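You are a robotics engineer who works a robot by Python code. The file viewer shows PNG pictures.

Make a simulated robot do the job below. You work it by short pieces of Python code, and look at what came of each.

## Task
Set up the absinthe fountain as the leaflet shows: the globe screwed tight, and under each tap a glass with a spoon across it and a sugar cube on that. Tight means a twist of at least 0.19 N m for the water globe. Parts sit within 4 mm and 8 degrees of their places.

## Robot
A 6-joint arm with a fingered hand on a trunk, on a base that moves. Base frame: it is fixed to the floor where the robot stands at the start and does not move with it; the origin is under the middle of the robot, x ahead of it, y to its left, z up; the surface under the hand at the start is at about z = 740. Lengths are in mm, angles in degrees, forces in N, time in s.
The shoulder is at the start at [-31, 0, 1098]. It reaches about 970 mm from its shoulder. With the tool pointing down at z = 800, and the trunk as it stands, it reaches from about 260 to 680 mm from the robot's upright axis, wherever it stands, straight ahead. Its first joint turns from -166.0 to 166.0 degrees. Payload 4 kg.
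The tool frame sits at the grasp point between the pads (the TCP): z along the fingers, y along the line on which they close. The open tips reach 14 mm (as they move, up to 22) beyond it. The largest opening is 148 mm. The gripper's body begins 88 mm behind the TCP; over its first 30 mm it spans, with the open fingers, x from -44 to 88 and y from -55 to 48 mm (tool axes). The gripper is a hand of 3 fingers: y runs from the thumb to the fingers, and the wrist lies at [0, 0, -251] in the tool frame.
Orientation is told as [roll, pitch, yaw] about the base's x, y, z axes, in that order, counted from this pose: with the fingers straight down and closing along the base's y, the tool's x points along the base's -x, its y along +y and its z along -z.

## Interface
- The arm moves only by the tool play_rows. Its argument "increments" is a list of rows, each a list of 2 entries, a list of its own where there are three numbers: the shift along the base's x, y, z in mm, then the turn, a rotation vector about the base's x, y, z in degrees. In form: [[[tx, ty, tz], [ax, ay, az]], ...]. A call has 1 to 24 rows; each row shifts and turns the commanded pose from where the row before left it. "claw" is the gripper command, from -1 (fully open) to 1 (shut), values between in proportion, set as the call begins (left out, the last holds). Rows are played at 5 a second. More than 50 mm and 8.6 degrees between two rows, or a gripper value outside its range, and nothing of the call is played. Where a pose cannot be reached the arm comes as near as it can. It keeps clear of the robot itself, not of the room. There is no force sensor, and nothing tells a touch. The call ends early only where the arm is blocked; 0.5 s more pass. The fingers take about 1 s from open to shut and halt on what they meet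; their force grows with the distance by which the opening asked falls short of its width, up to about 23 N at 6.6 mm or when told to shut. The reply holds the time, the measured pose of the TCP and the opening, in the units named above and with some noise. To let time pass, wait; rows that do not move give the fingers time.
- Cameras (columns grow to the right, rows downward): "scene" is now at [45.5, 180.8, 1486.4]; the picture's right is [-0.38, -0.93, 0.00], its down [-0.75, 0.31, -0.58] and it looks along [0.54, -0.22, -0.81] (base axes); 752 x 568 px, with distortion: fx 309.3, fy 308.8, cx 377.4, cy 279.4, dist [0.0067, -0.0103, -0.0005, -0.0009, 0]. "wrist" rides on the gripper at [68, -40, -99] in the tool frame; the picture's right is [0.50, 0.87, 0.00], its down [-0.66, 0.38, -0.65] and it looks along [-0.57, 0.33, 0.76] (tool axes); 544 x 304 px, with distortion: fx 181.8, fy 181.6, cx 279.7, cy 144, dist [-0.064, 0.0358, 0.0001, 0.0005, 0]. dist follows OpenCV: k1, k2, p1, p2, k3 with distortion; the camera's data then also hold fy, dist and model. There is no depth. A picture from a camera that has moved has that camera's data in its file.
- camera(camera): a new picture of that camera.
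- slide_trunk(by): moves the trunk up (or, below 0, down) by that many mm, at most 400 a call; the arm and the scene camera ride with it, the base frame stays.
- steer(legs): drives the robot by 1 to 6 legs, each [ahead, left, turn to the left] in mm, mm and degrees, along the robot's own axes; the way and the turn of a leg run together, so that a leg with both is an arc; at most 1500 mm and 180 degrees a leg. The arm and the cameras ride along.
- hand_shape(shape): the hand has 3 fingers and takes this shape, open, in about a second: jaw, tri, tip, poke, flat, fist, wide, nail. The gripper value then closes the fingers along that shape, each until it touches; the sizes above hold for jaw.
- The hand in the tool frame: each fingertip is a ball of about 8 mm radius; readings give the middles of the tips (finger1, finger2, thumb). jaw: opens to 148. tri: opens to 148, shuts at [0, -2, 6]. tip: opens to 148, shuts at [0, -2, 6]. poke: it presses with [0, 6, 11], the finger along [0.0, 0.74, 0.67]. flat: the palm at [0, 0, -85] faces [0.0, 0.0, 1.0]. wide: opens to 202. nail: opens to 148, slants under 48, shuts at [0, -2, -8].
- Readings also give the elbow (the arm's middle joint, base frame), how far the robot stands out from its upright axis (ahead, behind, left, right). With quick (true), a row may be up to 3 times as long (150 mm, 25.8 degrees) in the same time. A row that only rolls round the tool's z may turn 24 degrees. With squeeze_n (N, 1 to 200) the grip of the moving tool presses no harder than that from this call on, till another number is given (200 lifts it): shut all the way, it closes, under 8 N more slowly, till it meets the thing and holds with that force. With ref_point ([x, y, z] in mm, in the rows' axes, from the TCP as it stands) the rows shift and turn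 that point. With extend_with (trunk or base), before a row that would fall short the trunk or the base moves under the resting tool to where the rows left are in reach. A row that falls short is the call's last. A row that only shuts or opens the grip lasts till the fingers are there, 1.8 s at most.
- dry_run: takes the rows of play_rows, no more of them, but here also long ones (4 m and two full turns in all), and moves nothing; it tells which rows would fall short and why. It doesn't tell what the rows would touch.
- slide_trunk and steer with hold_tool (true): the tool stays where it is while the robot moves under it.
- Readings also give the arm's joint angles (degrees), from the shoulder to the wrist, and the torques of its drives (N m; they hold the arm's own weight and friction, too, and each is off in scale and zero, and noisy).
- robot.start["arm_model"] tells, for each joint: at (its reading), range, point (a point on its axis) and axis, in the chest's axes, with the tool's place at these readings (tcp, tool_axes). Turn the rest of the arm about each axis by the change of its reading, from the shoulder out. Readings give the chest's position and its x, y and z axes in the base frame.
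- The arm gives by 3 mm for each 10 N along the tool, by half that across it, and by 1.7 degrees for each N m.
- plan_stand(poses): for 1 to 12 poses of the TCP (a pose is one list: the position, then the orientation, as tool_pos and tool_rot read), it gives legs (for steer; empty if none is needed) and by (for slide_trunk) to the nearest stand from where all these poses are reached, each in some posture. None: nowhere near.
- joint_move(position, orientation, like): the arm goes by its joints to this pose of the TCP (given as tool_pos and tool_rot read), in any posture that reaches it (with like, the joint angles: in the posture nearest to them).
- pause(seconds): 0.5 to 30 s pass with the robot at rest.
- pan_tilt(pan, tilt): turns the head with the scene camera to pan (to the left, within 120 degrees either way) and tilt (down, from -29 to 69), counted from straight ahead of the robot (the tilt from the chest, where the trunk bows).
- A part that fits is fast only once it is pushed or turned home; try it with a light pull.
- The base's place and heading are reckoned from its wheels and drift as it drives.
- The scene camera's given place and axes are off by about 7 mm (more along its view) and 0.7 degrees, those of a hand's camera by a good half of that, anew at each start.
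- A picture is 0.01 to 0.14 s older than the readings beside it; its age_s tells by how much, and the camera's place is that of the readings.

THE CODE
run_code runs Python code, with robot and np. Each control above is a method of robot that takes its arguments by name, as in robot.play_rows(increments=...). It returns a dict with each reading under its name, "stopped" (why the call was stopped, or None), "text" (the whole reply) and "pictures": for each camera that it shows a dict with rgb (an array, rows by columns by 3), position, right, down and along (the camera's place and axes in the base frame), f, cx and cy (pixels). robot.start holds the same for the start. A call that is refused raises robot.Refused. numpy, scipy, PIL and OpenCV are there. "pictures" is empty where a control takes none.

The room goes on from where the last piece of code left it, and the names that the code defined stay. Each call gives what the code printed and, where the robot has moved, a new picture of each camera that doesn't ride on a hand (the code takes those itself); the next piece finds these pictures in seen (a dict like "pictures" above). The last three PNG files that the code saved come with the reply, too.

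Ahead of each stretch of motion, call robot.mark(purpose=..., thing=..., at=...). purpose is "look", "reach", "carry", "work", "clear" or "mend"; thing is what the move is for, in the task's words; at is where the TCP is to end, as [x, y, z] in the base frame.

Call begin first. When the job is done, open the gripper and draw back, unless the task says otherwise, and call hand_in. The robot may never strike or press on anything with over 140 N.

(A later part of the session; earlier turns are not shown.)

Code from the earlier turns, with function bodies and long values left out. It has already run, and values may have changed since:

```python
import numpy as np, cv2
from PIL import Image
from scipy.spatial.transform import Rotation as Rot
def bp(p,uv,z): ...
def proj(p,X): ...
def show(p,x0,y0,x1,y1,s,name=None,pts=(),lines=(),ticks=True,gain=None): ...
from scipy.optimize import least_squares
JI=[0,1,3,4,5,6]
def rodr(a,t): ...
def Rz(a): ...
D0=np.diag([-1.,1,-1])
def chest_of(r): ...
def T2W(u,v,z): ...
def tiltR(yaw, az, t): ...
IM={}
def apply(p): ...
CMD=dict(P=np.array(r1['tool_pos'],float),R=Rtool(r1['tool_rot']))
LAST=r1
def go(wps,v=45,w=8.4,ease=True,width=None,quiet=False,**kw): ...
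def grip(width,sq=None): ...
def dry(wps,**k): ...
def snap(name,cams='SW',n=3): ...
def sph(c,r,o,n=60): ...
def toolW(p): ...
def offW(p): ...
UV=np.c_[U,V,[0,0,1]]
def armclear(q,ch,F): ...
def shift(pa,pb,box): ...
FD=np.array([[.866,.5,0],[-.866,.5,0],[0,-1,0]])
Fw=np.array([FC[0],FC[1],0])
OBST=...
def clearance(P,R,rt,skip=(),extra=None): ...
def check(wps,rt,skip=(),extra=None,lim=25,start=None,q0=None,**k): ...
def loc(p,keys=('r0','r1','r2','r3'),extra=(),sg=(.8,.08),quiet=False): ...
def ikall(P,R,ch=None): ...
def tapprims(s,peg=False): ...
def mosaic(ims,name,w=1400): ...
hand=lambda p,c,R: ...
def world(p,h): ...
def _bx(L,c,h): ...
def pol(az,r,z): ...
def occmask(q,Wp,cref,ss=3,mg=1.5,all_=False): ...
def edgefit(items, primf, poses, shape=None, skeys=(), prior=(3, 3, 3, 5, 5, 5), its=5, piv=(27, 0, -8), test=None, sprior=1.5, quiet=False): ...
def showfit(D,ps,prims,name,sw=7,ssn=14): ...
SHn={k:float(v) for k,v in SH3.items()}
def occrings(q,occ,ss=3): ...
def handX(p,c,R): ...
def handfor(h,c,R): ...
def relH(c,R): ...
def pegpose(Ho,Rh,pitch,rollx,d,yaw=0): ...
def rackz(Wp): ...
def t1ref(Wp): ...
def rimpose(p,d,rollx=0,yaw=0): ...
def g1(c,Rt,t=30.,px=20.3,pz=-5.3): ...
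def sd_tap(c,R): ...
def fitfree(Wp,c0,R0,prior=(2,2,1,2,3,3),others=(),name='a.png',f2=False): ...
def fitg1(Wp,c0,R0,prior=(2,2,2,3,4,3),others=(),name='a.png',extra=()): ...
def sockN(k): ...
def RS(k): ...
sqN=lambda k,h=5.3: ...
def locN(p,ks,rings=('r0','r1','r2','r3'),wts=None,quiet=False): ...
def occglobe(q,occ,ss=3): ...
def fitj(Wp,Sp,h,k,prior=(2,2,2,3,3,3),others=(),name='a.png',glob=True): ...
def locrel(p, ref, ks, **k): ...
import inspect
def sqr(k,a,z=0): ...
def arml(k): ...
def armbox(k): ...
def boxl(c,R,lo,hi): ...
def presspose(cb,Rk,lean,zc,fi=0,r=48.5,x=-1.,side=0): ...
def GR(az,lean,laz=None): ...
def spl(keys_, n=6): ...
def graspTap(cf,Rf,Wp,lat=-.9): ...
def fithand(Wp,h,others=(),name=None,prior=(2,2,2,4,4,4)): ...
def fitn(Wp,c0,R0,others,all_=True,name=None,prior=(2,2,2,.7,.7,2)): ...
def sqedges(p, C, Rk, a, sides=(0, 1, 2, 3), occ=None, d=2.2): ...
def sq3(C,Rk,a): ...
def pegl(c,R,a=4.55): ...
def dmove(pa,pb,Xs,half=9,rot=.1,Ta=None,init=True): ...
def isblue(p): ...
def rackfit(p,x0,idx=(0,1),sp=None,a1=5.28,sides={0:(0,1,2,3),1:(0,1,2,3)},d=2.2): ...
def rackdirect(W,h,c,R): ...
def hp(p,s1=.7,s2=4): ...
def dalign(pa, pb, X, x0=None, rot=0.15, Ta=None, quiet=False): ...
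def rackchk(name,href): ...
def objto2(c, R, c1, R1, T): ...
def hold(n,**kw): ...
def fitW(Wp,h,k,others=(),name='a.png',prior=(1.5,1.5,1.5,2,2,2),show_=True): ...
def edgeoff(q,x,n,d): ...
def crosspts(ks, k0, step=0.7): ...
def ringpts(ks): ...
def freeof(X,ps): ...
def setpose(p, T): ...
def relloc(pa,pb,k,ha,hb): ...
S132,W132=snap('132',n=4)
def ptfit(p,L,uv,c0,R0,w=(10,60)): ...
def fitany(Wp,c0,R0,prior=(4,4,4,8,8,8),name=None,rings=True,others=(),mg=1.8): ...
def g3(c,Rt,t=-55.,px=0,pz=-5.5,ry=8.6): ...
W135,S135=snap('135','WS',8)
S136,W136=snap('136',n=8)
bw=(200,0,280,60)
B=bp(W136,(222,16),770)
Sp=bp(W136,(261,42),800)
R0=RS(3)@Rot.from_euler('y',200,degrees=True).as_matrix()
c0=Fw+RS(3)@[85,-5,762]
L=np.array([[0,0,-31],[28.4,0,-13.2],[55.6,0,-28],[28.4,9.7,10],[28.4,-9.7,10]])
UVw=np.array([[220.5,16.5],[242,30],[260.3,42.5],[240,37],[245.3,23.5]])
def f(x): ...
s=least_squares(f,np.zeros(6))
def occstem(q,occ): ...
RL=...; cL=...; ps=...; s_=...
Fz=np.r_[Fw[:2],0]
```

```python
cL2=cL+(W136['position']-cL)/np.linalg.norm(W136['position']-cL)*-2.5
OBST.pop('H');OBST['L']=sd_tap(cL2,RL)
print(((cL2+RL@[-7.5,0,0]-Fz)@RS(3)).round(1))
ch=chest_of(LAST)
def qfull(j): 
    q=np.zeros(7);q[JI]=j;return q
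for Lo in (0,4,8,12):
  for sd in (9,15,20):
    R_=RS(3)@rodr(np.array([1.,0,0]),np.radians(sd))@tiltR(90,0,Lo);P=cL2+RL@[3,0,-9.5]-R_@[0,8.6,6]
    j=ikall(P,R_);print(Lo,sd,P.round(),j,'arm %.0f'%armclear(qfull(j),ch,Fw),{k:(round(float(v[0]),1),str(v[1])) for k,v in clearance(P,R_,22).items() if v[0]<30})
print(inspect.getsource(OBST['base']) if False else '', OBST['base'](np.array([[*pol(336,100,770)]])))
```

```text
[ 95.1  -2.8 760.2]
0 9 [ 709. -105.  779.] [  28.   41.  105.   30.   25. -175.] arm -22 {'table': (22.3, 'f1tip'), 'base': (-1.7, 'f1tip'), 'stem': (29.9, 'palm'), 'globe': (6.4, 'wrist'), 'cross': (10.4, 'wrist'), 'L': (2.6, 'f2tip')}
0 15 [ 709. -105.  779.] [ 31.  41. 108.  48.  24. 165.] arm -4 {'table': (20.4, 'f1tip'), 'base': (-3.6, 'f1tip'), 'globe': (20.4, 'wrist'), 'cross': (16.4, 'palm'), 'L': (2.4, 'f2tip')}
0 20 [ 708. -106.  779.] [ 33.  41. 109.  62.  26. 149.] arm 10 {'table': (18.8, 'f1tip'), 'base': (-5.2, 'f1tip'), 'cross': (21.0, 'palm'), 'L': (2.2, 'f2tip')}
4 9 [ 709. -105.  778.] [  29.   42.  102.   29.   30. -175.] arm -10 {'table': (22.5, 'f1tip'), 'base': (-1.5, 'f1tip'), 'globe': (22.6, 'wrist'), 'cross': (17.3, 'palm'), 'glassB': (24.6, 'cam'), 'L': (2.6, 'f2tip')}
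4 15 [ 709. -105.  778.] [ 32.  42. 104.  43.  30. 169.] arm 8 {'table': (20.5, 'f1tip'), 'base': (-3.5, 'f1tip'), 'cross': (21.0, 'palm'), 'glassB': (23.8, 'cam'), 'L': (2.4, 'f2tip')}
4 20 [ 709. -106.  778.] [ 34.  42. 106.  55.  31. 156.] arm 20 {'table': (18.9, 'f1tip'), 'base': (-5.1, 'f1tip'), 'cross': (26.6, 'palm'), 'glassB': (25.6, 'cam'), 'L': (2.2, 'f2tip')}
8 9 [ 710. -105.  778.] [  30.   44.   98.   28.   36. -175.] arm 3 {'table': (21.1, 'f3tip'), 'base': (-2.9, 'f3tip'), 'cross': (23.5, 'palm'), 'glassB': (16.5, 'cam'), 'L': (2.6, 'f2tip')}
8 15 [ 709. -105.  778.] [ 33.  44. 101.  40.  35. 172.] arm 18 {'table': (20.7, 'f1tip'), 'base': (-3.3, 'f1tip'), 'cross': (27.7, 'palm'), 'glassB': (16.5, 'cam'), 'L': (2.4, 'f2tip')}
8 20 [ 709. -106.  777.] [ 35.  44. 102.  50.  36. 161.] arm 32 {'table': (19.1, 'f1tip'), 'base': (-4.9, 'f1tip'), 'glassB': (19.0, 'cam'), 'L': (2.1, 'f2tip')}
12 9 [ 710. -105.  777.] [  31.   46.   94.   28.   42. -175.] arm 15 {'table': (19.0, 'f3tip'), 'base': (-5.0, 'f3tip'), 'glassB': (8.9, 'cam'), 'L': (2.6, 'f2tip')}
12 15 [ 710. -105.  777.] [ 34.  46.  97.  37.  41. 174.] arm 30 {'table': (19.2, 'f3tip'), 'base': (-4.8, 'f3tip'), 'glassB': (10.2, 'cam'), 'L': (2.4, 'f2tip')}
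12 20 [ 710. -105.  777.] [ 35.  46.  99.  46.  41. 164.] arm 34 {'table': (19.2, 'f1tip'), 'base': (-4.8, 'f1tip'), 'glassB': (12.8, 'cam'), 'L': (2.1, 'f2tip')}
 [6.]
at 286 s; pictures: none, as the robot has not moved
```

```python
Ry=lambda a:Rot.from_euler('y',a,degrees=True).as_matrix();Rx=lambda a:Rot.from_euler('x',a,degrees=True).as_matrix()
OBST['tray']=lambda X:_bx((X-T2W(517,-555,0))@Rz(18.7),[0,0,747],[100,20,8])
OBST['spoons']=lambda X:_bx((X-T2W(510,-688,0))@Rz(18.7),[0,0,747],[100,82,8])
# peg grasp: tool z = tap +z, thumb on the tap's -y side
Hpeg=np.eye(3)
def pegG(c,R,zc=-25.5,oy=0): return c+R@[0,oy,zc-6],R@Hpeg
P,R_=pegG(cL2,RL);j=ikall(P,R_);print('peg',P.round(),j,'arm %.0f'%armclear(qfull(j),ch,Fw),{k:(round(float(v[0]),1),str(v[1])) for k,v in clearance(P,R_,24).items() if v[0]<40})
# side grip: tool z = tap +y, tool y = tap +z
HSG=np.array([[-1,0,0],[0,0,1],[0,1,0.]])
def SG(c,R,x=28.4,z=-4.3,y=-2.): return c+R@[x,y-6,z],R@HSG
def lying(azx,lam=90,pit=0):
    # tap x toward azx, rolled so that +y points down (lam=90), 0 = upside down
    return Rz(azx)@Ry(pit)@Rx(180)@Rx(lam)
for azx in (19,0,-20):
    Rl=lying(azx);cl_=T2W(455,-440,748);print(azx,Rl[:,1].round(2),Rl[:,2].round(2))
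    Rr=lying(azx,62);P,R_=pegG(cl_+[0,0,4],Rr);j=ikall(P,R_);print('  lay',P.round(),j,{k:(round(float(v[0]),1),str(v[1])) for k,v in clearance(P,R_,26).items() if v[0]<40})
    P,R_=SG(cl_,Rl);j=ikall(P,R_);print('  SG',P.round(),j,'arm %.0f'%armclear(qfull(j),ch,Fw),{k:(round(float(v[0]),1),str(v[1])) for k,v in clearance(P,R_,28).items() if v[0]<40})
for k in(2,3):
    P,R_=SG(*pegpose(sockN(k),RS(k),0,0,[0,0,-13.5]));j=ikall(P,R_);print('st',k,P.round(),j,{k:(round(float(v[0]),1),str(v[1])) for k,v in clearance(P,R_,27).items() if v[0]<40})
```

```text
peg [ 710. -109.  792.] [ 35.  50.  85.  30.  58. -81.] arm 53 {'table': (32.0, 'f2tip'), 'base': (8.0, 'f2tip'), 'glassB': (26.9, 'palm'), 'L': (8.5, 'f1tip')}
19 [ 0. -0. -1.] [-0.33  0.95 -0.  ]
  lay [ 581. -297.  767.] [67. 68. 84. 39. 86.  9.] {'table': (4.5, 'f1tip'), 'tray': (5.0, 'f1prox'), 'spoons': (27.3, 'palm')}
  SG [ 600. -266.  756.] [  44.   39.  123.   27.   14. -143.] arm 86 {'table': (2.3, 'f1tip'), 'base': (17.4, 'f2mid')}
0 [ 0. -0. -1.] [ 0.  1. -0.]
  lay [ 572. -299.  767.] [73. 65. 97. 52. 78.  7.] {'table': (4.5, 'f1tip'), 'tray': (-1.4, 'f1prox'), 'spoons': (31.1, 'palm')}
  SG [ 600. -275.  756.] [  45.   39.  122.   27.   14. -126.] arm 93 {'table': (2.3, 'f1tip'), 'base': (37.4, 'f2mid'), 'tray': (35.7, 'f3mid')}
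-20 [-0. -0. -1.] [ 0.34  0.94 -0.  ]
  lay [ 563. -297.  767.] [ 78.  63. 112.  68.  71.   0.] {'table': (4.5, 'f1tip'), 'tray': (-1.6, 'f1prox')}
  SG [ 597. -285.  756.] [  47.   39.  123.   28.   14. -108.] arm 107 {'table': (2.3, 'f1tip'), 'tray': (34.9, 'f3mid')}
st 2 [ 584. -124.  965.] none 12 {'globe': (12.2, 'f1mid'), 'cross': (8.6, 'f3dist')}
st 3 [686. -97. 965.] [  52.   46.  121.   99.   96. -171.] {'globe': (12.2, 'f1mid'), 'cross': (8.6, 'f3dist')}
at 286 s; pictures: none, as the robot has not moved
```

```python
HSG=np.array([[-1,0,0],[0,0,1],[0,1,0.]])@Rz(120);print(HSG@FD[1])
for k in(3,):
  for z in(-13.5,15):
    P,R_=SG(*pegpose(sockN(k),RS(k),0,0,[0,0,z]));j=ikall(P,R_);print('st',k,P.round(),j,{k:(round(float(v[0]),1),str(v[1])) for k,v in clearance(P,R_,27).items() if v[0]<40})
for uv in [(300,393),(400,385),(500,377),(535,290),(549,288),(565,355),(580,354)]: print(uv,UV(bp(S132,uv,740)).round() if callable(UV) else '')
print(UV(Fw+[0,0,740]))
for azx in (19,5):
    cl_=T2W(448,-428,748);Rl=lying(azx)
    Rr=lying(azx,58);P,R_=pegG(cl_+[0,0,4],Rr);j=ikall(P,R_);print('  lay',P.round(),j,{k:(round(float(v[0]),1),str(v[1])) for k,v in clearance(P,R_,26).items() if v[0]<40})
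    P,R_=SG(cl_,Rl);j=ikall(P,R_);print('  SG',P.round(),j,'arm %.0f'%armclear(qfull(j),ch,Fw),{k:(round(float(v[0]),1),str(v[1])) for k,v in clearance(P,R_,28).items() if v[0]<40})
show(S132,400,230,680,400,5,'a.png',pts=[cl_,cl_+Rz(19)[:,0]*58],lines=[[T2W(417,-535,750),T2W(617,-535,750),T2W(617,-575,750),T2W(417,-575,750)]])
```

```text
[ 0.  0. -1.]
st 3 [686. -97. 965.] [ 52.  46. 121.  99.  96. -51.] {'globe': (12.2, 'f3mid'), 'cross': (8.6, 'f2dist')}
st 3 [686. -97. 993.] [ 53.  42. 122.  99.  95. -49.] {'globe': (-6.5, 'f3mid'), 'cross': (9.7, 'f2dist')}
(300, 393) 
(400, 385) 
(500, 377) 
(535, 290) 
(549, 288) 
(565, 355) 
(580, 354) 
Traceback (most recent call last):
  File "code231", line 6, in <module>
    print(UV(Fw+[0,0,740]))
          ~~^^^^^^^^^^^^^^
TypeError: 'numpy.ndarray' object is not callable
at 286 s; pictures: none, as the robot has not moved
```

```python
W2T=lambda X:np.array([(np.array(X)[:2])@Rz(18.7)[:2,0],(np.array(X)[:2])@Rz(18.7)[:2,1]])
print(T2W(100,50,0),W2T(T2W(100,50,0)))
for z in(0,4,8):
    P,R_=SG(*pegpose(sockN(3),RS(3),0,0,[0,0,z]));print(z,{k:(round(float(v[0]),1),str(v[1])) for k,v in clearance(P,R_,17).items() if v[0]<40})
for uv in [(300,393),(400,385),(500,377),(535,290),(549,288)]: print(uv,W2T(bp(S132,uv,740)).round())
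print(W2T(Fw))
for azx in (19,5):
    cl_=T2W(448,-428,748);Rl=lying(azx)
    Rr=lying(azx,58);P,R_=pegG(cl_+[0,0,4],Rr);j=ikall(P,R_);print('  lay',P.round(),j,{k:(round(float(v[0]),1),str(v[1])) for k,v in clearance(P,R_,26).items() if v[0]<40})
    P,R_=SG(cl_,Rl);j=ikall(P,R_);print('  SG',P.round(),j,'arm %.0f'%armclear(qfull(j),ch,Fw),{k:(round(float(v[0]),1),str(v[1])) for k,v in clearance(P,R_,28).items() if v[0]<40})
S87=IM['S87']
show(S87,400,230,680,400,5,'a.png',pts=[cl_,cl_+Rz(19)[:,0]*58],lines=[[T2W(417,-535,750),T2W(617,-535,750),T2W(617,-575,750),T2W(417,-575,750)]])
```

```text
[78.69 79.42  0.  ] [100.  50.]
0 {'globe': (7.7, 'f3mid'), 'cross': (8.6, 'f2dist')}
4 {'globe': (5.3, 'f3mid'), 'cross': (8.8, 'f2dist')}
8 {'globe': (2.9, 'f3mid'), 'cross': (9.7, 'f2dist')}
(300, 393) [369. 120.]
(400, 385) [ 369. -118.]
(500, 377) [ 369. -363.]
(535, 290) [ 611. -543.]
(549, 288) [ 615. -586.]
[ 569.4  -256.31]
  lay [ 570. -287.  769.] [66. 64. 91. 39. 80.  8.] {'table': (6.6, 'f1tip'), 'tray': (17.8, 'f1prox')}
  SG [ 590. -257.  756.] [ 43.  38. 125.  30.  12. -25.] arm 80 {'table': (2.3, 'f1tip'), 'base': (9.0, 'f1mid')}
  lay [ 564. -288.  769.] [ 71.  62. 100.  49.  74.   7.] {'table': (6.6, 'f1tip'), 'tray': (12.1, 'f1prox')}
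  SG [ 590. -264.  756.] [ 44.  38. 125.  30.  12. -12.] arm 87 {'table': (2.3, 'f1tip'), 'base': (22.6, 'f1mid')}
at 286 s; pictures: a.png
```

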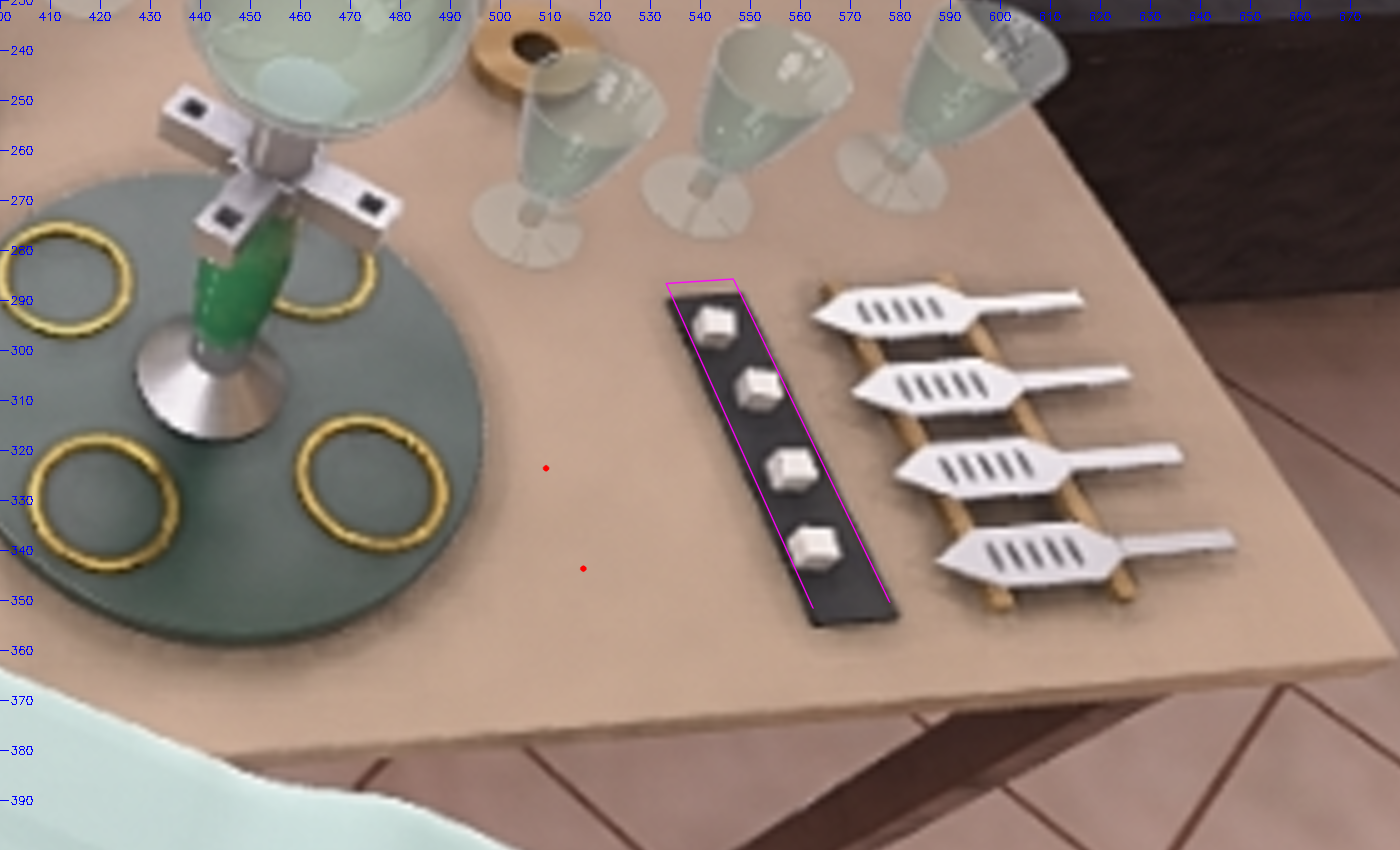

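```python
def decomp(R):
    # R = tiltR(90+az, laz, lean)
    a=-R[:,2];lean=np.degrees(np.arccos(a[2]));laz=np.degrees(np.arctan2(a[1],a[0]))
    ax=np.array([-np.sin(np.radians(laz)),np.cos(np.radians(laz)),0]);M=rodr(ax,np.radians(lean)).T@R@D0.T
    return (np.degrees(np.arctan2(M[1,0],M[0,0]))-90)%360,lean,laz%360
Pk,Rk=pegG(cL2,RL);dk=decomp(Rk);print(dk,decomp(CMD['R']))
Ppre=Pk-Rk[:,2]*27
ks=[(CMD['P'],*decomp(CMD['R'])),(pol(334,108,968),322,25,332),(pol(328,125,905),282,25,320),(Ppre-Rk[:,2]*30,dk[0]+5,dk[1],dk[2]),(Ppre,*dk)]
path=spl(ks)
q=check(path,24,lim=40);dry(path)
```

```text
(np.float64(241.44004776619465), np.float64(25.911754617684274), np.float64(309.3036110268566)) (np.float64(336.119010456688), np.float64(24.03906167744007), np.float64(336.0735765926513))
rows 13 ikerr 0.0 armclear 65 qmin [  31.   34.   75.   16.   61. -155.] qmax [ 37.  48.  84.  29.  82. -80.] maxstep 2.6
   {'base': (32.3, 'f2tip', [717.0, -118.0, 816.0]), 'globe': (27.4, 'f1mid', [701.0, -96.0, 977.0]), 'cross': (23.9, 'f1tip', [701.0, -96.0, 977.0]), 'glassB': (27.9, 'palm', [717.0, -118.0, 816.0]), 'lid': (38.9, 'palm', [701.0, -96.0, 977.0]), 'L': (31.0, 'f1tip', [717.0, -118.0, 816.0])}
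every row is in reach
fingertips at the last pose, as now bent (base frame): [[706.0, -99.0, 820.0], [737.0, -114.0, 805.0], [705.0, -135.0, 807.0]]
at 286 s; pictures: scene
```

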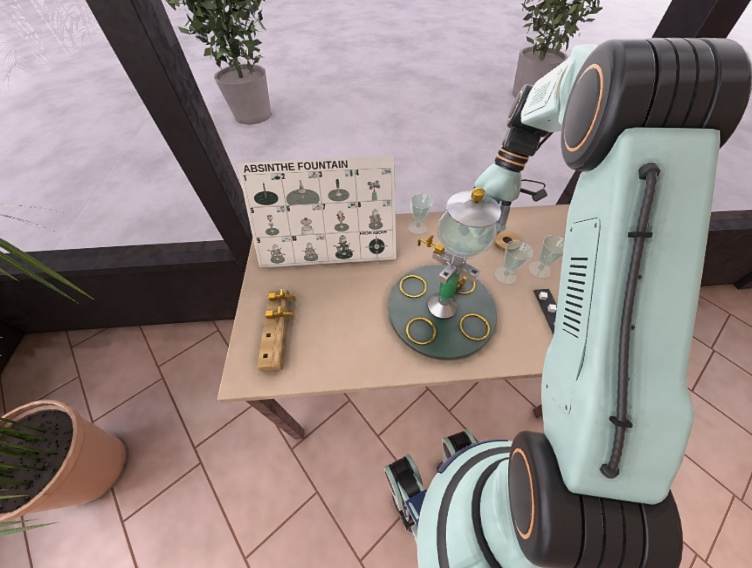

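```python
robot.mark(purpose='mend',thing='tap 2',at=np.round(Pk).tolist())
r=go(path,v=30,width=32)
W137,S137=snap('137','WS',6)
def fitP(Wp,c0,R0,prior=(3,3,3,5,5,5),name='a.png',rings=True,mg=1.8,extra=(),sw=8):
    for i in range(4):
        o=occmask(Wp,Wp,c0,mg=mg,all_=True)
        ps,s=edgefit([(Wp,0,occrings(Wp,o) if rings else o)]+list(extra),lambda s:tapprims(s,True),[(c0,R0)],SHn,prior=prior,test=lambda ci,co:(ci>45)&(ci-co>25),piv=(15,0,-10),quiet=i<3);c0,R0=ps[0]
    if name: showfit(edgefit.D,ps,tapprims(s,True),name,sw=sw)
    tp_,R_=toolW(Wp);print(' tips in tap',[((tp_+R_@t_-c0)@R0).round(1).tolist() for t_ in Wp['tips']])
    return c0,R0
cL3,RL3=fitP(W137,cL2+offW(W137),RL)
print((cL3-offW(W137)-cL2)@RL,Rot.from_matrix(RL.T@RL3).as_rotvec()*57.3,offW(W137))
Image.fromarray(cv2.resize(W137['rgb'],None,fx=2.4,fy=2.4,interpolation=cv2.INTER_CUBIC)).save('b.png')
```

```text
t 289.2 pos [717.3, -116.7, 816.3] rot [10.5, 23.8, -26.3] err [-0.08  1.34  0.4 ] [ 0.03 -0.07  0.01] w 31.1  
  tips [[20.1, 11.9, 6.4], [-21.3, 11.4, 6.2], [0.3, -23.8, 5.8]] q [35.8, 48.1, 0.0, 84.3, 28.7, 61.2, -80.5] tau [2.34, -20.59, -0.24, -5.86, 0.14, 0.55, -0.02]
 d [ 0. -0. -0.  0. -0.  0.] sd [0.06 0.12 0.24 0.3  0.28 0.19]
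 n [228] rms 0.51
 tips in tap [[18.6, 2.2, -56.3], [-22.7, 4.2, -54.0], [-3.0, -31.9, -50.0]]
[-1.53  0.03  1.77] [ 8.91 -3.58  3.27] [0.57 1.54 0.78]
at 289 s; pictures: scene, a.png, b.png
```

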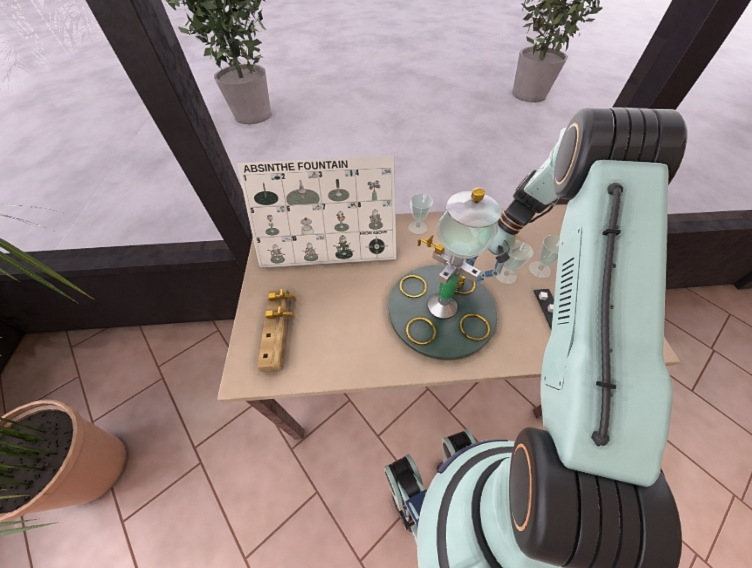

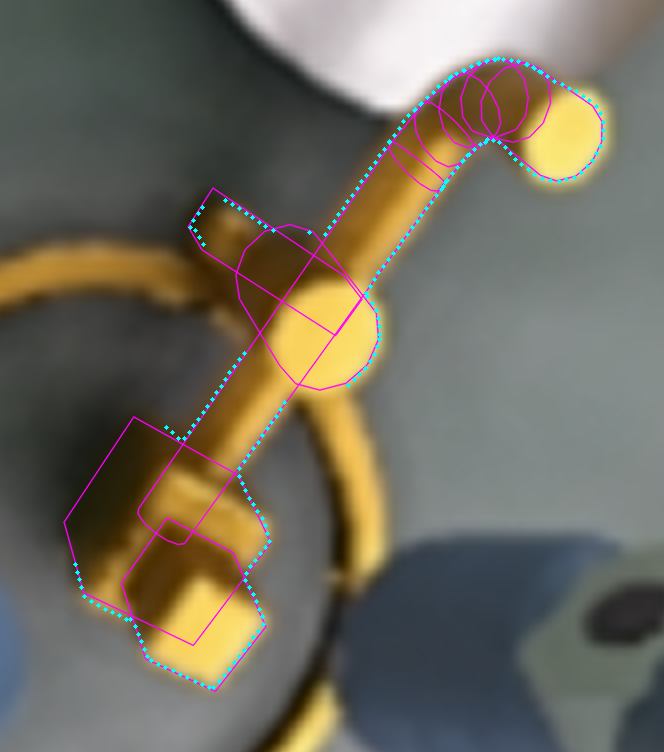

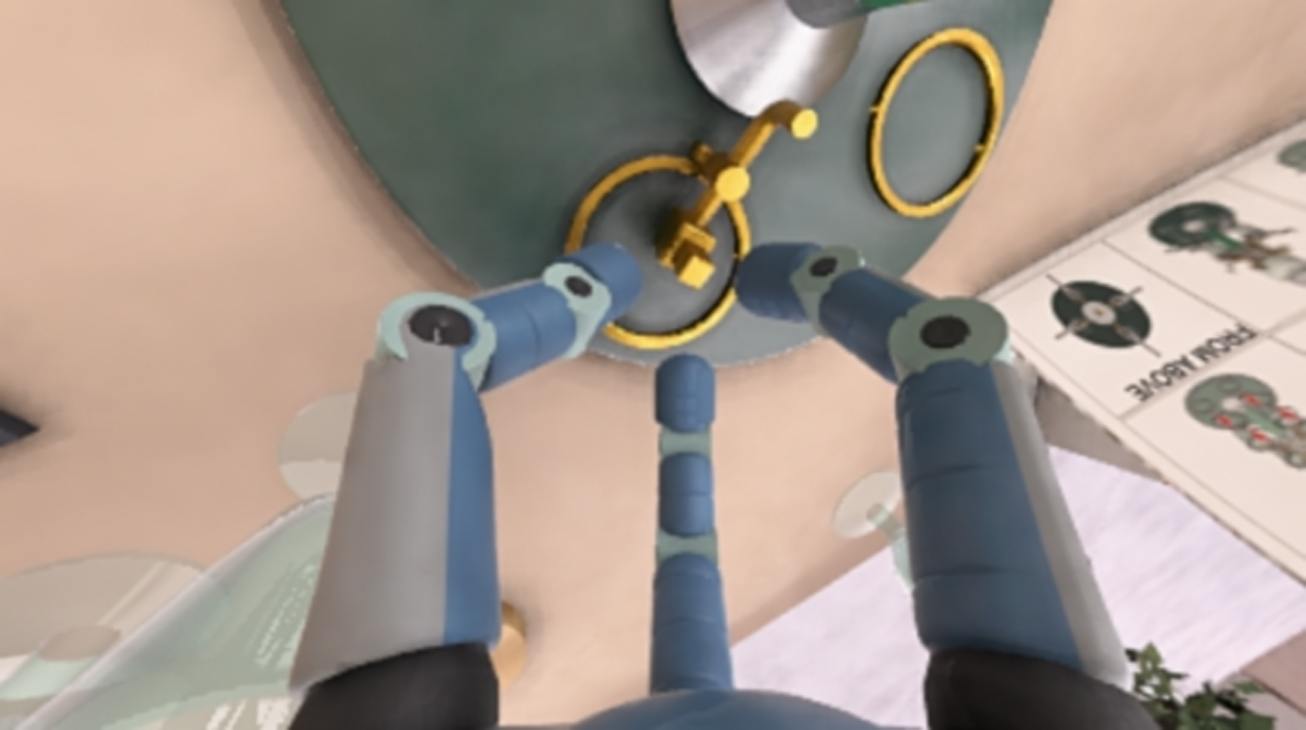

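```python
W137['ex']=np.zeros(6);apply(W137);loc(W137)
cL4,RL4=fitP(W137,cL3,RL3,extra=[(W136,0,occrings(W136,occmask(W136,None,cL3)))],name=None)
print((RS(3).T@RL4).round(2),((cL4+RL4@[-7.5,0,0]-Fz)@RS(3)).round(1),((cL4+RL4@[26,0,12.4]-Fz)@RS(3)).round(1))
hL=handX(W137,cL4,RL4);cc,Rcc=CMD['P']+CMD['R']@hL[0],CMD['R']@hL[1]
OBST['L']=sd_tap(cc,Rcc)
for sd in(0,3,6):
    Pk,Rk=pegG(cc,Rcc);Rk=Rcc@Rx(-sd);Pk=cc+Rcc@[0,0,-25]-Rk@[0,0,6];j=ikall(Pk,Rk)
    print(sd,Pk.round(),np.round(decomp(Rk)),j,'arm %.0f'%armclear(qfull(j),ch,Fw),{k:(round(float(v[0]),1),str(v[1])) for k,v in clearance(Pk,Rk,23.5).items() if v[0]<40})
```

```text
loc W137 1 [-0.79 -1.13  0.02  0.02 -0.02 -0.02] res 0.07
 d [ 0.2  -0.14 -0.33 -0.13  0.4  -0.23] sd [0.09 0.1  0.26 0.27 0.25 0.14]
 n [172, 135] rms 0.73
 tips in tap [[20.1, 9.3, -48.4], [-21.2, 9.1, -50.1], [-0.1, -26.1, -45.8]]
[[-0.9   0.08 -0.44]
 [ 0.04  0.99  0.09]
 [ 0.44  0.07 -0.9 ]] [ 94.5  -4.6 765. ] [ 59.   -1.9 768.7]
0 [ 712. -109.  796.] [242.  26. 324.] [ 33.  52.  79.  23.  65. -74.] arm 46 {'table': (34.7, 'f2tip'), 'base': (10.7, 'f2tip'), 'cross': (32.4, 'cam'), 'glassB': (30.7, 'palm'), 'L': (7.8, 'f1tip')}
3 [ 712. -109.  796.] [242.  27. 318.] [ 34.  52.  81.  26.  63. -77.] arm 48 {'table': (35.2, 'f2tip'), 'base': (11.2, 'f2tip'), 'cross': (37.1, 'cam'), 'glassB': (27.4, 'palm'), 'L': (8.2, 'f1tip')}
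6 [ 711. -109.  796.] [241.  28. 311.] [ 35.  51.  83.  29.  62. -80.] arm 54 {'table': (35.7, 'f2tip'), 'base': (11.7, 'f2tip'), 'glassB': (24.4, 'palm'), 'L': (8.5, 'f1tip')}
at 289 s; pictures: none, as the robot has not moved
```

```python
W137['ex']=np.zeros(6);apply(W137)
hL=hand(W137,cL3,RL3);cc,Rcc=CMD['P']+CMD['R']@hL[0],CMD['R']@hL[1]
print(((cc+Rcc@[-7.5,0,0]-Fz)@RS(3)).round(1),((cc+Rcc@[26,0,12.4]-Fz)@RS(3)).round(1))
OBST['L']=sd_tap(cc,Rcc)
Rk=Rcc@Rx(-1.5)@Ry(-1.5);Pk=cc+Rcc@[0,0,-25.]-Rk@[0,.3,6];j=ikall(Pk,Rk)
print(Pk.round(),np.round(decomp(Rk)),j,'arm %.0f'%armclear(qfull(j),ch,Fw))
wps=[(Pk-Rk[:,2]*13,Rk,6),(Pk,Rk,5)]
q=check(wps,23.5,lim=40)
assert armclear(q,ch,Fw)>20
r=go(wps,w=3,ease=False)
W138=snap('138','W',4);c_,R_=fitP(W138,cc+offW(W138),Rcc);h138=hand(W138,c_,R_);print(h138[0]+h138[1]@[0,0,-25.],Rot.from_matrix(h138[1]).as_rotvec()*57.3)
```

```text
[ 95.9  -3.1 758.4] [ 60.4   0.7 758.6]
[ 711. -104.  790.] [240.  19. 326.] [ 30.  49.  85.  20.  55. -69.] arm 23
rows 7 ikerr 0.0 armclear 26 qmin [ 30.  48.  84.  20.  55. -77.] qmax [ 34.  49.  85.  26.  60. -68.] maxstep 3.8
   {'table': (30.3, 'f2tip', [711.0, -104.0, 790.0]), 'base': (6.3, 'f2tip', [711.0, -104.0, 790.0]), 'stem': (37.2, 'cam', [711.0, -104.0, 790.0]), 'cross': (16.4, 'cam', [714.0, -106.0, 799.0]), 'glassB': (32.2, 'palm', [716.0, -115.0, 812.0]), 'L': (7.6, 'f1tip', [711.0, -104.0, 790.0])}
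t 290.9 pos [709.4, -102.9, 790.2] rot [1.3, 19.2, -30.2] err [-1.58  1.24  0.1 ] [ 0.02  0.14 -0.01] w 31.1  
  tips [[20.1, 11.9, 6.4], [-21.3, 11.4, 6.2], [0.3, -23.8, 5.8]] q [30.4, 48.6, 0.0, 85.4, 20.1, 55.2, -68.5] tau [2.21, -21.11, -0.16, -5.09, 0.06, 0.37, -0.08]
 d [ 0.    0.    0.    0.    0.01 -0.  ] sd [0.14 0.11 0.26 0.19 0.27 0.14]
 n [227] rms 0.61
 tips in tap [[19.7, 11.6, -21.9], [-21.6, 10.7, -24.7], [0.2, -24.3, -22.7]]
[0.16 0.58 4.2 ] [ 1.71  3.57 -0.55]
at 291 s; pictures: scene, a.png
```

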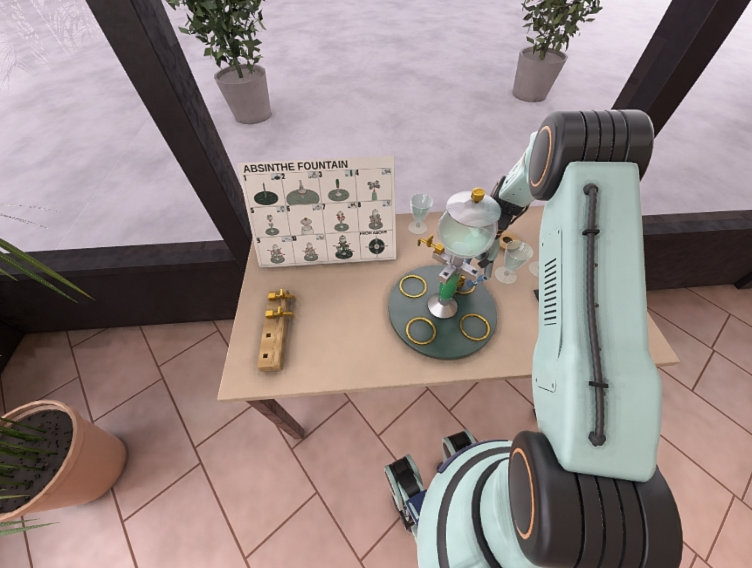

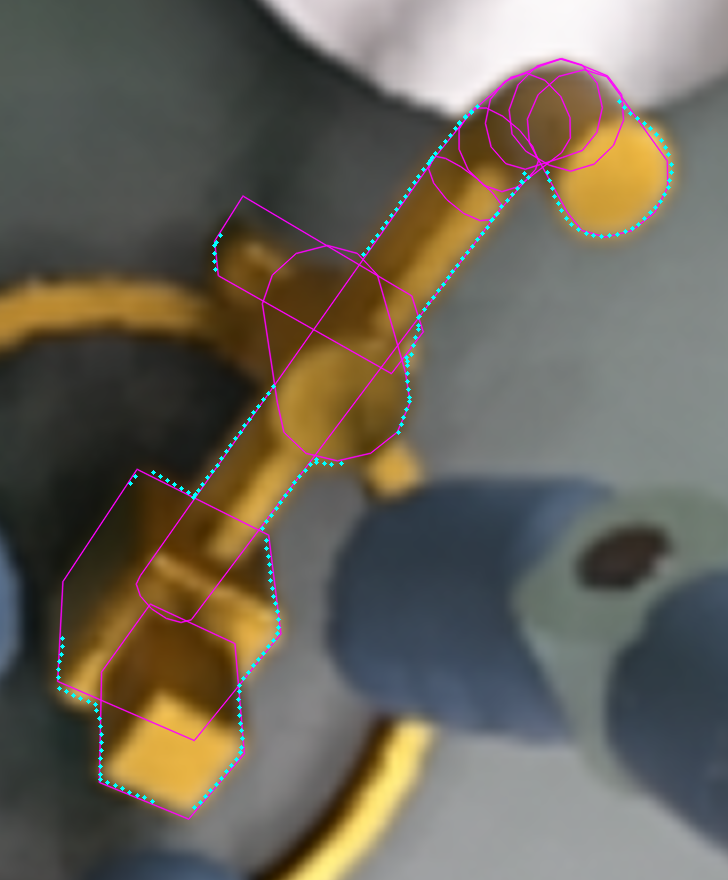

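```python
r=grip(0,14)
W139=snap('139','W',3);c_,R_=fitP(W139,*world(W139,h138),name='b.png');h139=hand(W139,c_,R_);print(h139[0]+h139[1]@[0,0,-25.],Rot.from_matrix(h139[1]).as_rotvec()*57.3)
up=CMD['P']+RS(3)@[6,-2,18]
r=go([(up,CMD['R'])],v=5,ease=False)
W140=snap('140','W',3);c_,R_=fitP(W140,*world(W140,h139));h140=hand(W140,c_,R_);print(h140[0]+h140[1]@[0,0,-25.],Rot.from_matrix(h140[1]).as_rotvec()*57.3)
```

```text
t 292.6 pos [710.6, -103.5, 789.9] rot [1.4, 19.3, -30.2] err [-0.38  0.64 -0.2 ] [ 0.15  0.18 -0.05] w 6.4  
  tips [[10.9, 6.8, 7.0], [-9.9, 5.1, 5.9], [0.0, -11.2, 6.0]] q [30.5, 48.7, 0.0, 85.2, 20.2, 55.4, -68.6] tau [2.81, -20.43, -0.31, -5.32, -0.21, 0.11, -0.12]
 d [-0.2   0.21  0.4   0.23 -0.27  0.11] sd [0.17 0.26 0.5  0.37 0.28 0.2 ]
 n [173] rms 0.47
 tips in tap [[11.4, 7.0, -20.1], [-9.3, 6.1, -22.7], [-0.2, -10.6, -21.0]]
[-0.56 -0.45  2.61] [3.07 4.29 2.5 ]
t 293.9 pos [716.7, -108.1, 807.1] rot [1.2, 19.0, -30.3] err [ 1.02  0.34 -1.  ] [-0.16  0.02 -0.08] w 6.4  
  tips [[10.2, 4.7, 5.6], [-10.1, 6.0, 5.9], [0.3, -10.0, 5.5]] q [31.1, 47.3, 0.0, 84.5, 19.4, 57.4, -68.1] tau [2.01, -20.98, -0.48, -5.34, 0.13, 0.47, -0.02]
 d [-0.01  0.01  0.03  0.01 -0.01 -0.  ] sd [0.09 0.23 0.42 0.41 0.26 0.19]
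 n [200] rms 0.57
 tips in tap [[11.3, 4.0, -22.4], [-9.0, 6.1, -22.2], [0.8, -10.2, -21.4]]
[-0.91  0.44  2.66] [ 4.21 -0.14  2.16]
at 294 s; pictures: scene, b.png, a.png
```

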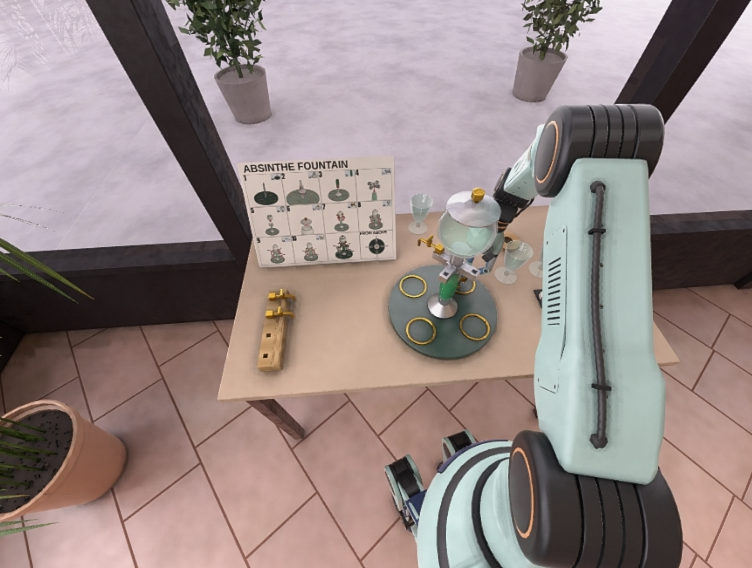

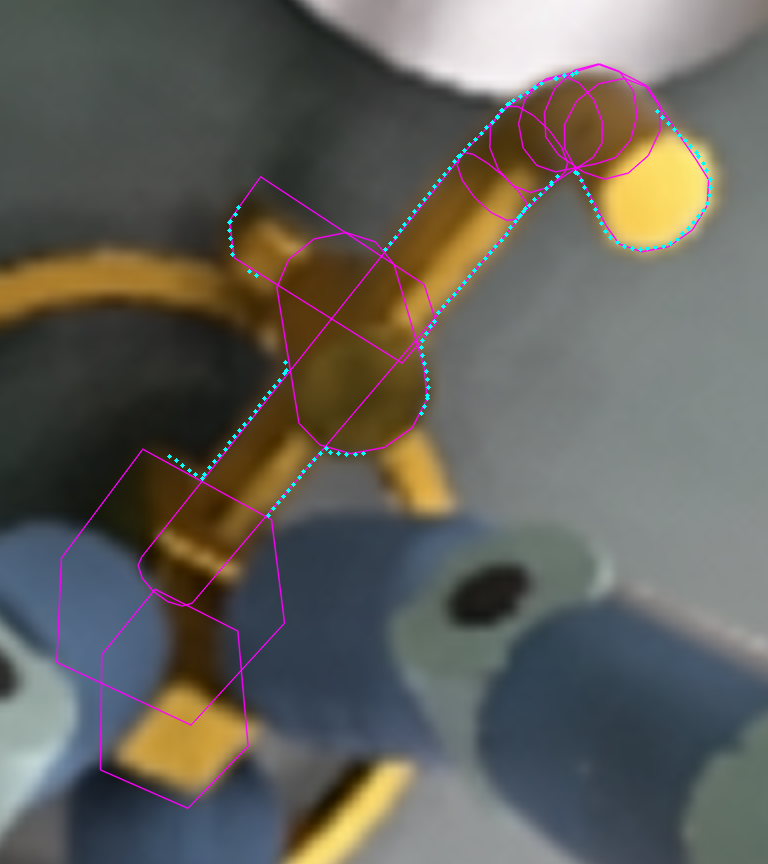

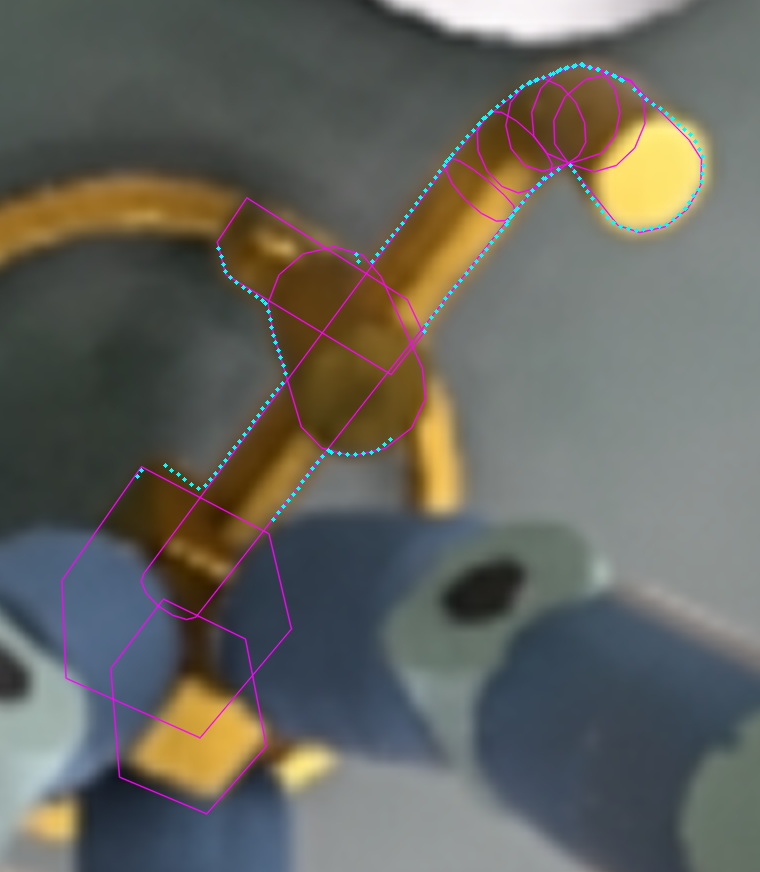

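```python
OBST.pop('L')
h=h140;rt=np.hypot(W140['tips'][:,0],W140['tips'][:,1])
def tapverts(): return np.vstack(tapprims(SHn,True))
def laypose(azx,lam,z0):
    best=None
    for pit in np.arange(-20,20,.5):
        Rr=Rz(azx)@Ry(pit)@Rx(180+lam);a=(np.array([[26,9.7,12.4],[31,9.7,12.4]])@Rr.T)[:,2].min();b=(np.array([[-7.5,7.5,0],[7.5,7.5,0]])@Rr.T)[:,2].min()
        if best is None or abs(a-b+1.5)<best[0]: best=(abs(a-b+1.5),pit,Rr)
    Rr=best[2];zmin=(tapverts()@Rr.T)[:,2].min();return T2W(448,-430,740+z0-zmin),Rr,best[1]
cl_,Rr,pit=laypose(10,60,0);print(pit,cl_)
Pl,Rl=handfor(h,cl_,Rr);dl=decomp(Rl);print(Pl,dl,decomp(CMD['R']),{k:(round(float(v[0]),1),str(v[1])) for k,v in clearance(Pl,Rl,25).items() if v[0]<40})
ks=[(CMD['P'],*decomp(CMD['R'])),([716,-145,824],222,24,305),([675,-215,826],175,32,285),([610,-266,812],128,48,280),(Pl+[0,0,14],*dl)]
path=spl(ks)
def heldall(h):
    L=np.array([[0,0,-8],[0,0,-20],[0,0,-27],[14,0,-7],[28,0,-8],[28,7,9],[28,-7,9],[42,0,-7],[54,0,-14],[55,0,-25]],float);return h[0]+L@h[1].T,np.array([11,6,6,4,7,5,5,4,4,4.])
q=check(path,rt,extra=heldall(h),lim=35);dry(path)
```

```text
-11.0 [ 562.21 -263.67  749.38]
[ 564.47 -287.23  763.68] (np.float64(107.87768511261189), np.float64(56.553102983150396), np.float64(272.3568156054395)) (np.float64(239.604723523976), np.float64(19.11518590301255), np.float64(325.6842988725098)) {'table': (-2.4, 'f2tip'), 'tray': (17.1, 'palm')}
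rows 17 ikerr 0.0 armclear 45 qmin [ 32.  44.  85.  21.  57. -68.] qmax [ 71.  59. 103.  50.  72.  -9.] maxstep 1.8
   {'table': (13.3, 'held', [564.0, -287.0, 778.0]), 'base': (16.9, 'held', [716.0, -115.0, 812.0]), 'stem': (33.4, 'held', [716.0, -115.0, 812.0]), 'cross': (22.3, 'cam', [716.0, -115.0, 812.0]), 'glassB': (-4.1, 'f2prox', [709.0, -169.0, 825.0]), 'tray': (31.2, 'palm', [564.0, -287.0, 778.0])}
every row is in reach
fingertips at the last pose, as now bent (base frame): [[575.0, -283.0, 773.0], [556.0, -287.0, 768.0], [561.0, -278.0, 783.0]]
at 294 s; pictures: scene
```

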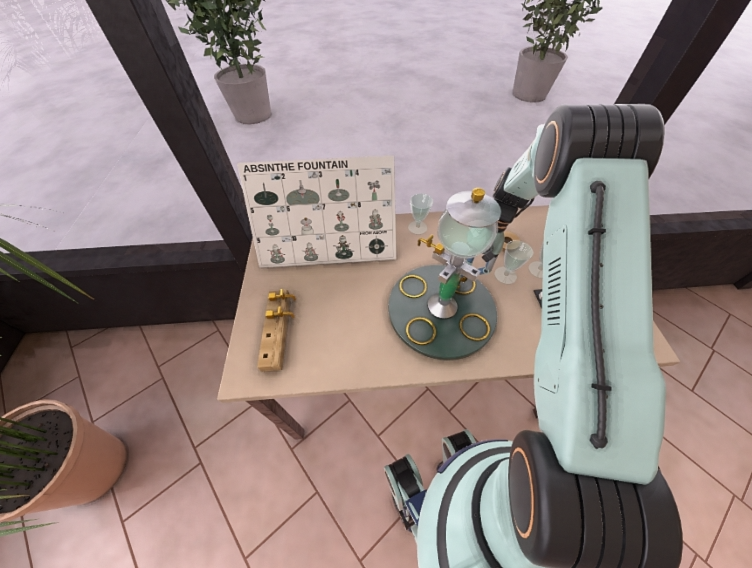

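```python
def laypose(azx,lam,pit,z0):
    Rr=Rz(azx)@Ry(pit)@Rx(180+lam);zmin=(tapverts()@Rr.T)[:,2].min();return T2W(448,-430,740+z0-zmin),Rr
for lam,pit in((55,-5),(58,-3),(58,-7),(52,-8)):
    cl_,Rr=laypose(10,lam,pit,0);Pl,Rl=handfor(h,cl_,Rr);print(lam,pit,Pl.round(),'block edge',((cl_+np.array([[-7.5,7.5,0],[7.5,7.5,0]])@Rr.T)[:,2]-740).round(1),{k:(round(float(v[0]),1),str(v[1])) for k,v in clearance(Pl,Rl,22).items() if v[0]<40})
cl_,Rr=laypose(10,57,-5,0);Pl,Rl=handfor(h,cl_,Rr);dl=decomp(Rl)
ks=[(CMD['P'],*decomp(CMD['R'])),([700,-132,826],228,20,300),([662,-188,830],195,26,275),([608,-256,815],138,44,274),(Pl+[0,0,14],*dl)]
path=spl(ks)
q=check(path,rt,extra=heldall(h),lim=35);dry(path)
```

```text
55 -5 [ 566. -286.  769.] block edge [6.  7.3] {'table': (6.8, 'f2tip'), 'tray': (26.9, 'f1prox')}
58 -3 [ 566. -286.  769.] block edge [6.7 7.5] {'table': (6.8, 'f2tip'), 'tray': (22.5, 'f1prox')}
58 -7 [ 565. -287.  767.] block edge [4.3 6.1] {'table': (3.6, 'f2tip'), 'tray': (23.5, 'f1prox')}
52 -8 [ 564. -285.  769.] block edge [4.6 6.7] {'table': (5.9, 'f2tip'), 'tray': (31.6, 'f1prox')}
rows 18 ikerr 0.0 armclear 43 qmin [ 32.  37.  87.  22.  45. -71.] qmax [ 70.  57. 110.  51.  70.  -1.] maxstep 2.6
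   {'table': (13.3, 'held', [566.0, -286.0, 782.0]), 'base': (18.2, 'held', [712.0, -114.0, 813.0]), 'stem': (28.6, 'held', [705.0, -124.0, 823.0]), 'cross': (22.5, 'cam', [712.0, -114.0, 813.0]), 'glassB': (29.3, 'f2prox', [684.0, -156.0, 829.0])}
every row is in reach
fingertips at the last pose, as now bent (base frame): [[576.0, -282.0, 776.0], [557.0, -287.0, 773.0], [563.0, -277.0, 787.0]]
at 294 s; pictures: scene
```

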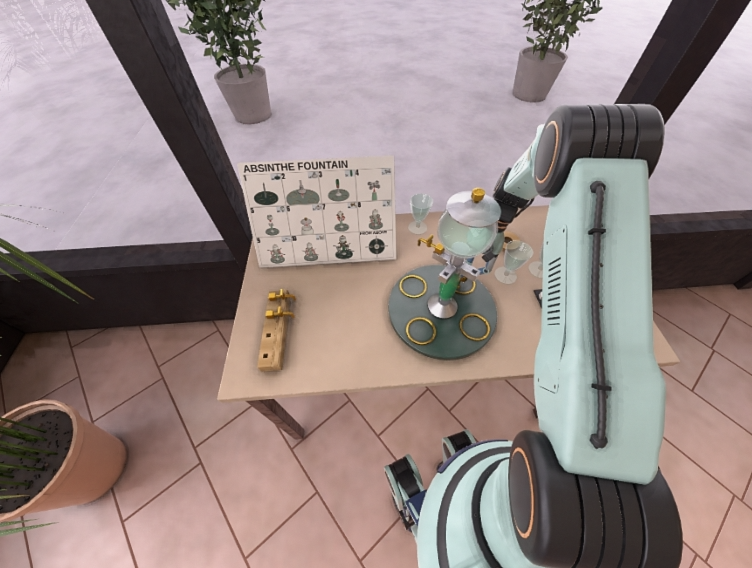

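```python
robot.mark(purpose='mend',thing='tap 2',at=np.round(Pl).tolist())
r=go(path,v=32)
W141=snap('141','W',4);c_,R_=fitP(W141,*world(W141,h140),rings=False);h141=hand(W141,c_,R_);print(h141[0]+h141[1]@[0,0,-25.],Rot.from_matrix(h141[1]).as_rotvec()*57.3)
cc,Rcc=CMD['P']+CMD['R']@h141[0],CMD['R']@h141[1];V_=cc+tapverts()@Rcc.T;print('lowest',V_[:,2].min()-740,'offW',offW(W141))
```

```text
t 298.0 pos [565.1, -285.8, 782.2] rot [-52.8, 6.9, -168.9] err [-0.58  0.44  0.  ] [ 0.12 -0.02 -0.05] w 6.4  
  tips [[10.4, 6.8, 6.0], [-10.1, 6.0, 5.9], [-0.9, -8.6, 5.3]] q [69.7, 56.9, 0.0, 103.7, 47.7, 70.1, -0.8] tau [2.95, -19.58, -0.09, -2.29, 0.01, 0.91, -0.08]
 d [-0.  0.  0.  0.  0. -0.] sd [0.06 0.22 0.39 0.37 0.23 0.19]
 n [249] rms 0.56
 tips in tap [[11.8, 3.8, -24.1], [-8.7, 4.3, -23.5], [-0.5, -10.8, -22.9]]
[-1.07  2.41  4.28] [ 5.66 -1.78  3.51]
lowest 11.108827888200949 offW [0.64 1.82 1.91]
at 298 s; pictures: scene, a.png
```

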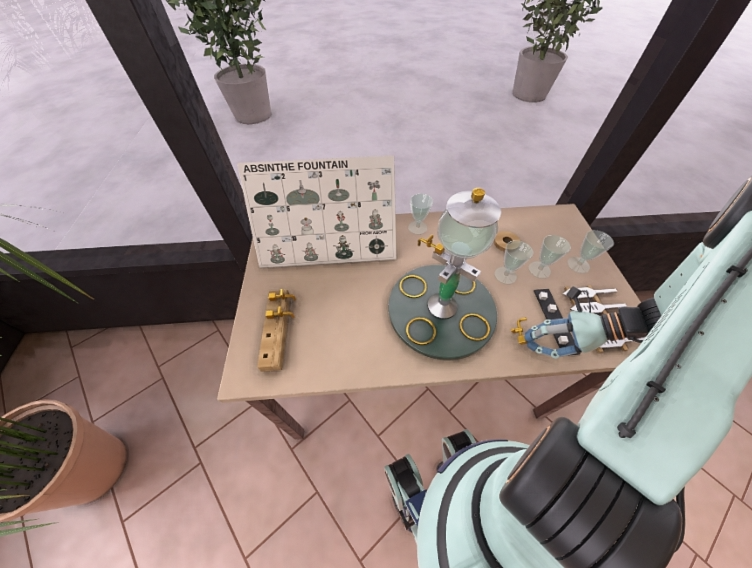

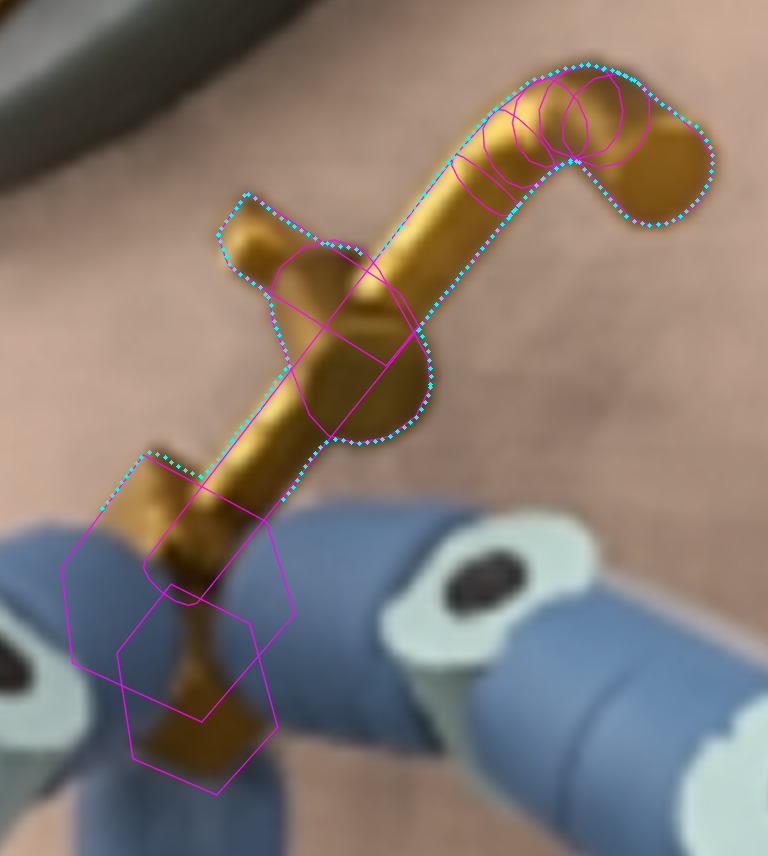

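```python
P0_=CMD['P'].copy()
r=go([(P0_+[0,0,-9],CMD['R'],4.5),(P0_+[0,0,-13],CMD['R'],2)],ease=False)
W142=snap('142','W',3);print(shift(W141,W142,(300,50,340,85)))
r=grip(29)
W143,S143=snap('143','WS',3)
mosaic([show(W142,230,30,370,165,4.8),show(W143,230,30,370,165,4.8),show(S143,495,305,565,365,9)],'a.png')
```

```text
t 299.3 pos [566.1, -285.8, 770.5] rot [-52.9, 7.0, -168.6] err [0.42 0.44 1.3 ] [ 0.24 -0.1   0.26] w 5.4  
  tips [[9.7, 5.6, 6.2], [-9.4, 7.3, 6.8], [-0.2, -9.3, 6.2]] q [69.5, 58.8, 0.0, 102.6, 48.1, 69.5, -1.6] tau [3.03, -18.77, -0.14, -2.54, 0.11, 0.58, -0.11]
[-3.92 -3.29]
t 300.4 pos [566.2, -285.7, 770.2] rot [-52.8, 6.9, -168.6] err [0.52 0.54 1.  ] [ 0.12 -0.02  0.25] w 29.8  
  tips [[20.7, 11.4, 5.9], [-18.7, 10.8, 6.4], [-0.2, -23.7, 6.6]] q [69.5, 58.8, 0.0, 102.7, 48.1, 69.5, -1.6] tau [2.74, -19.41, -0.33, -2.75, 0.1, 0.87, -0.11]
at 300 s; pictures: scene, a.png
```

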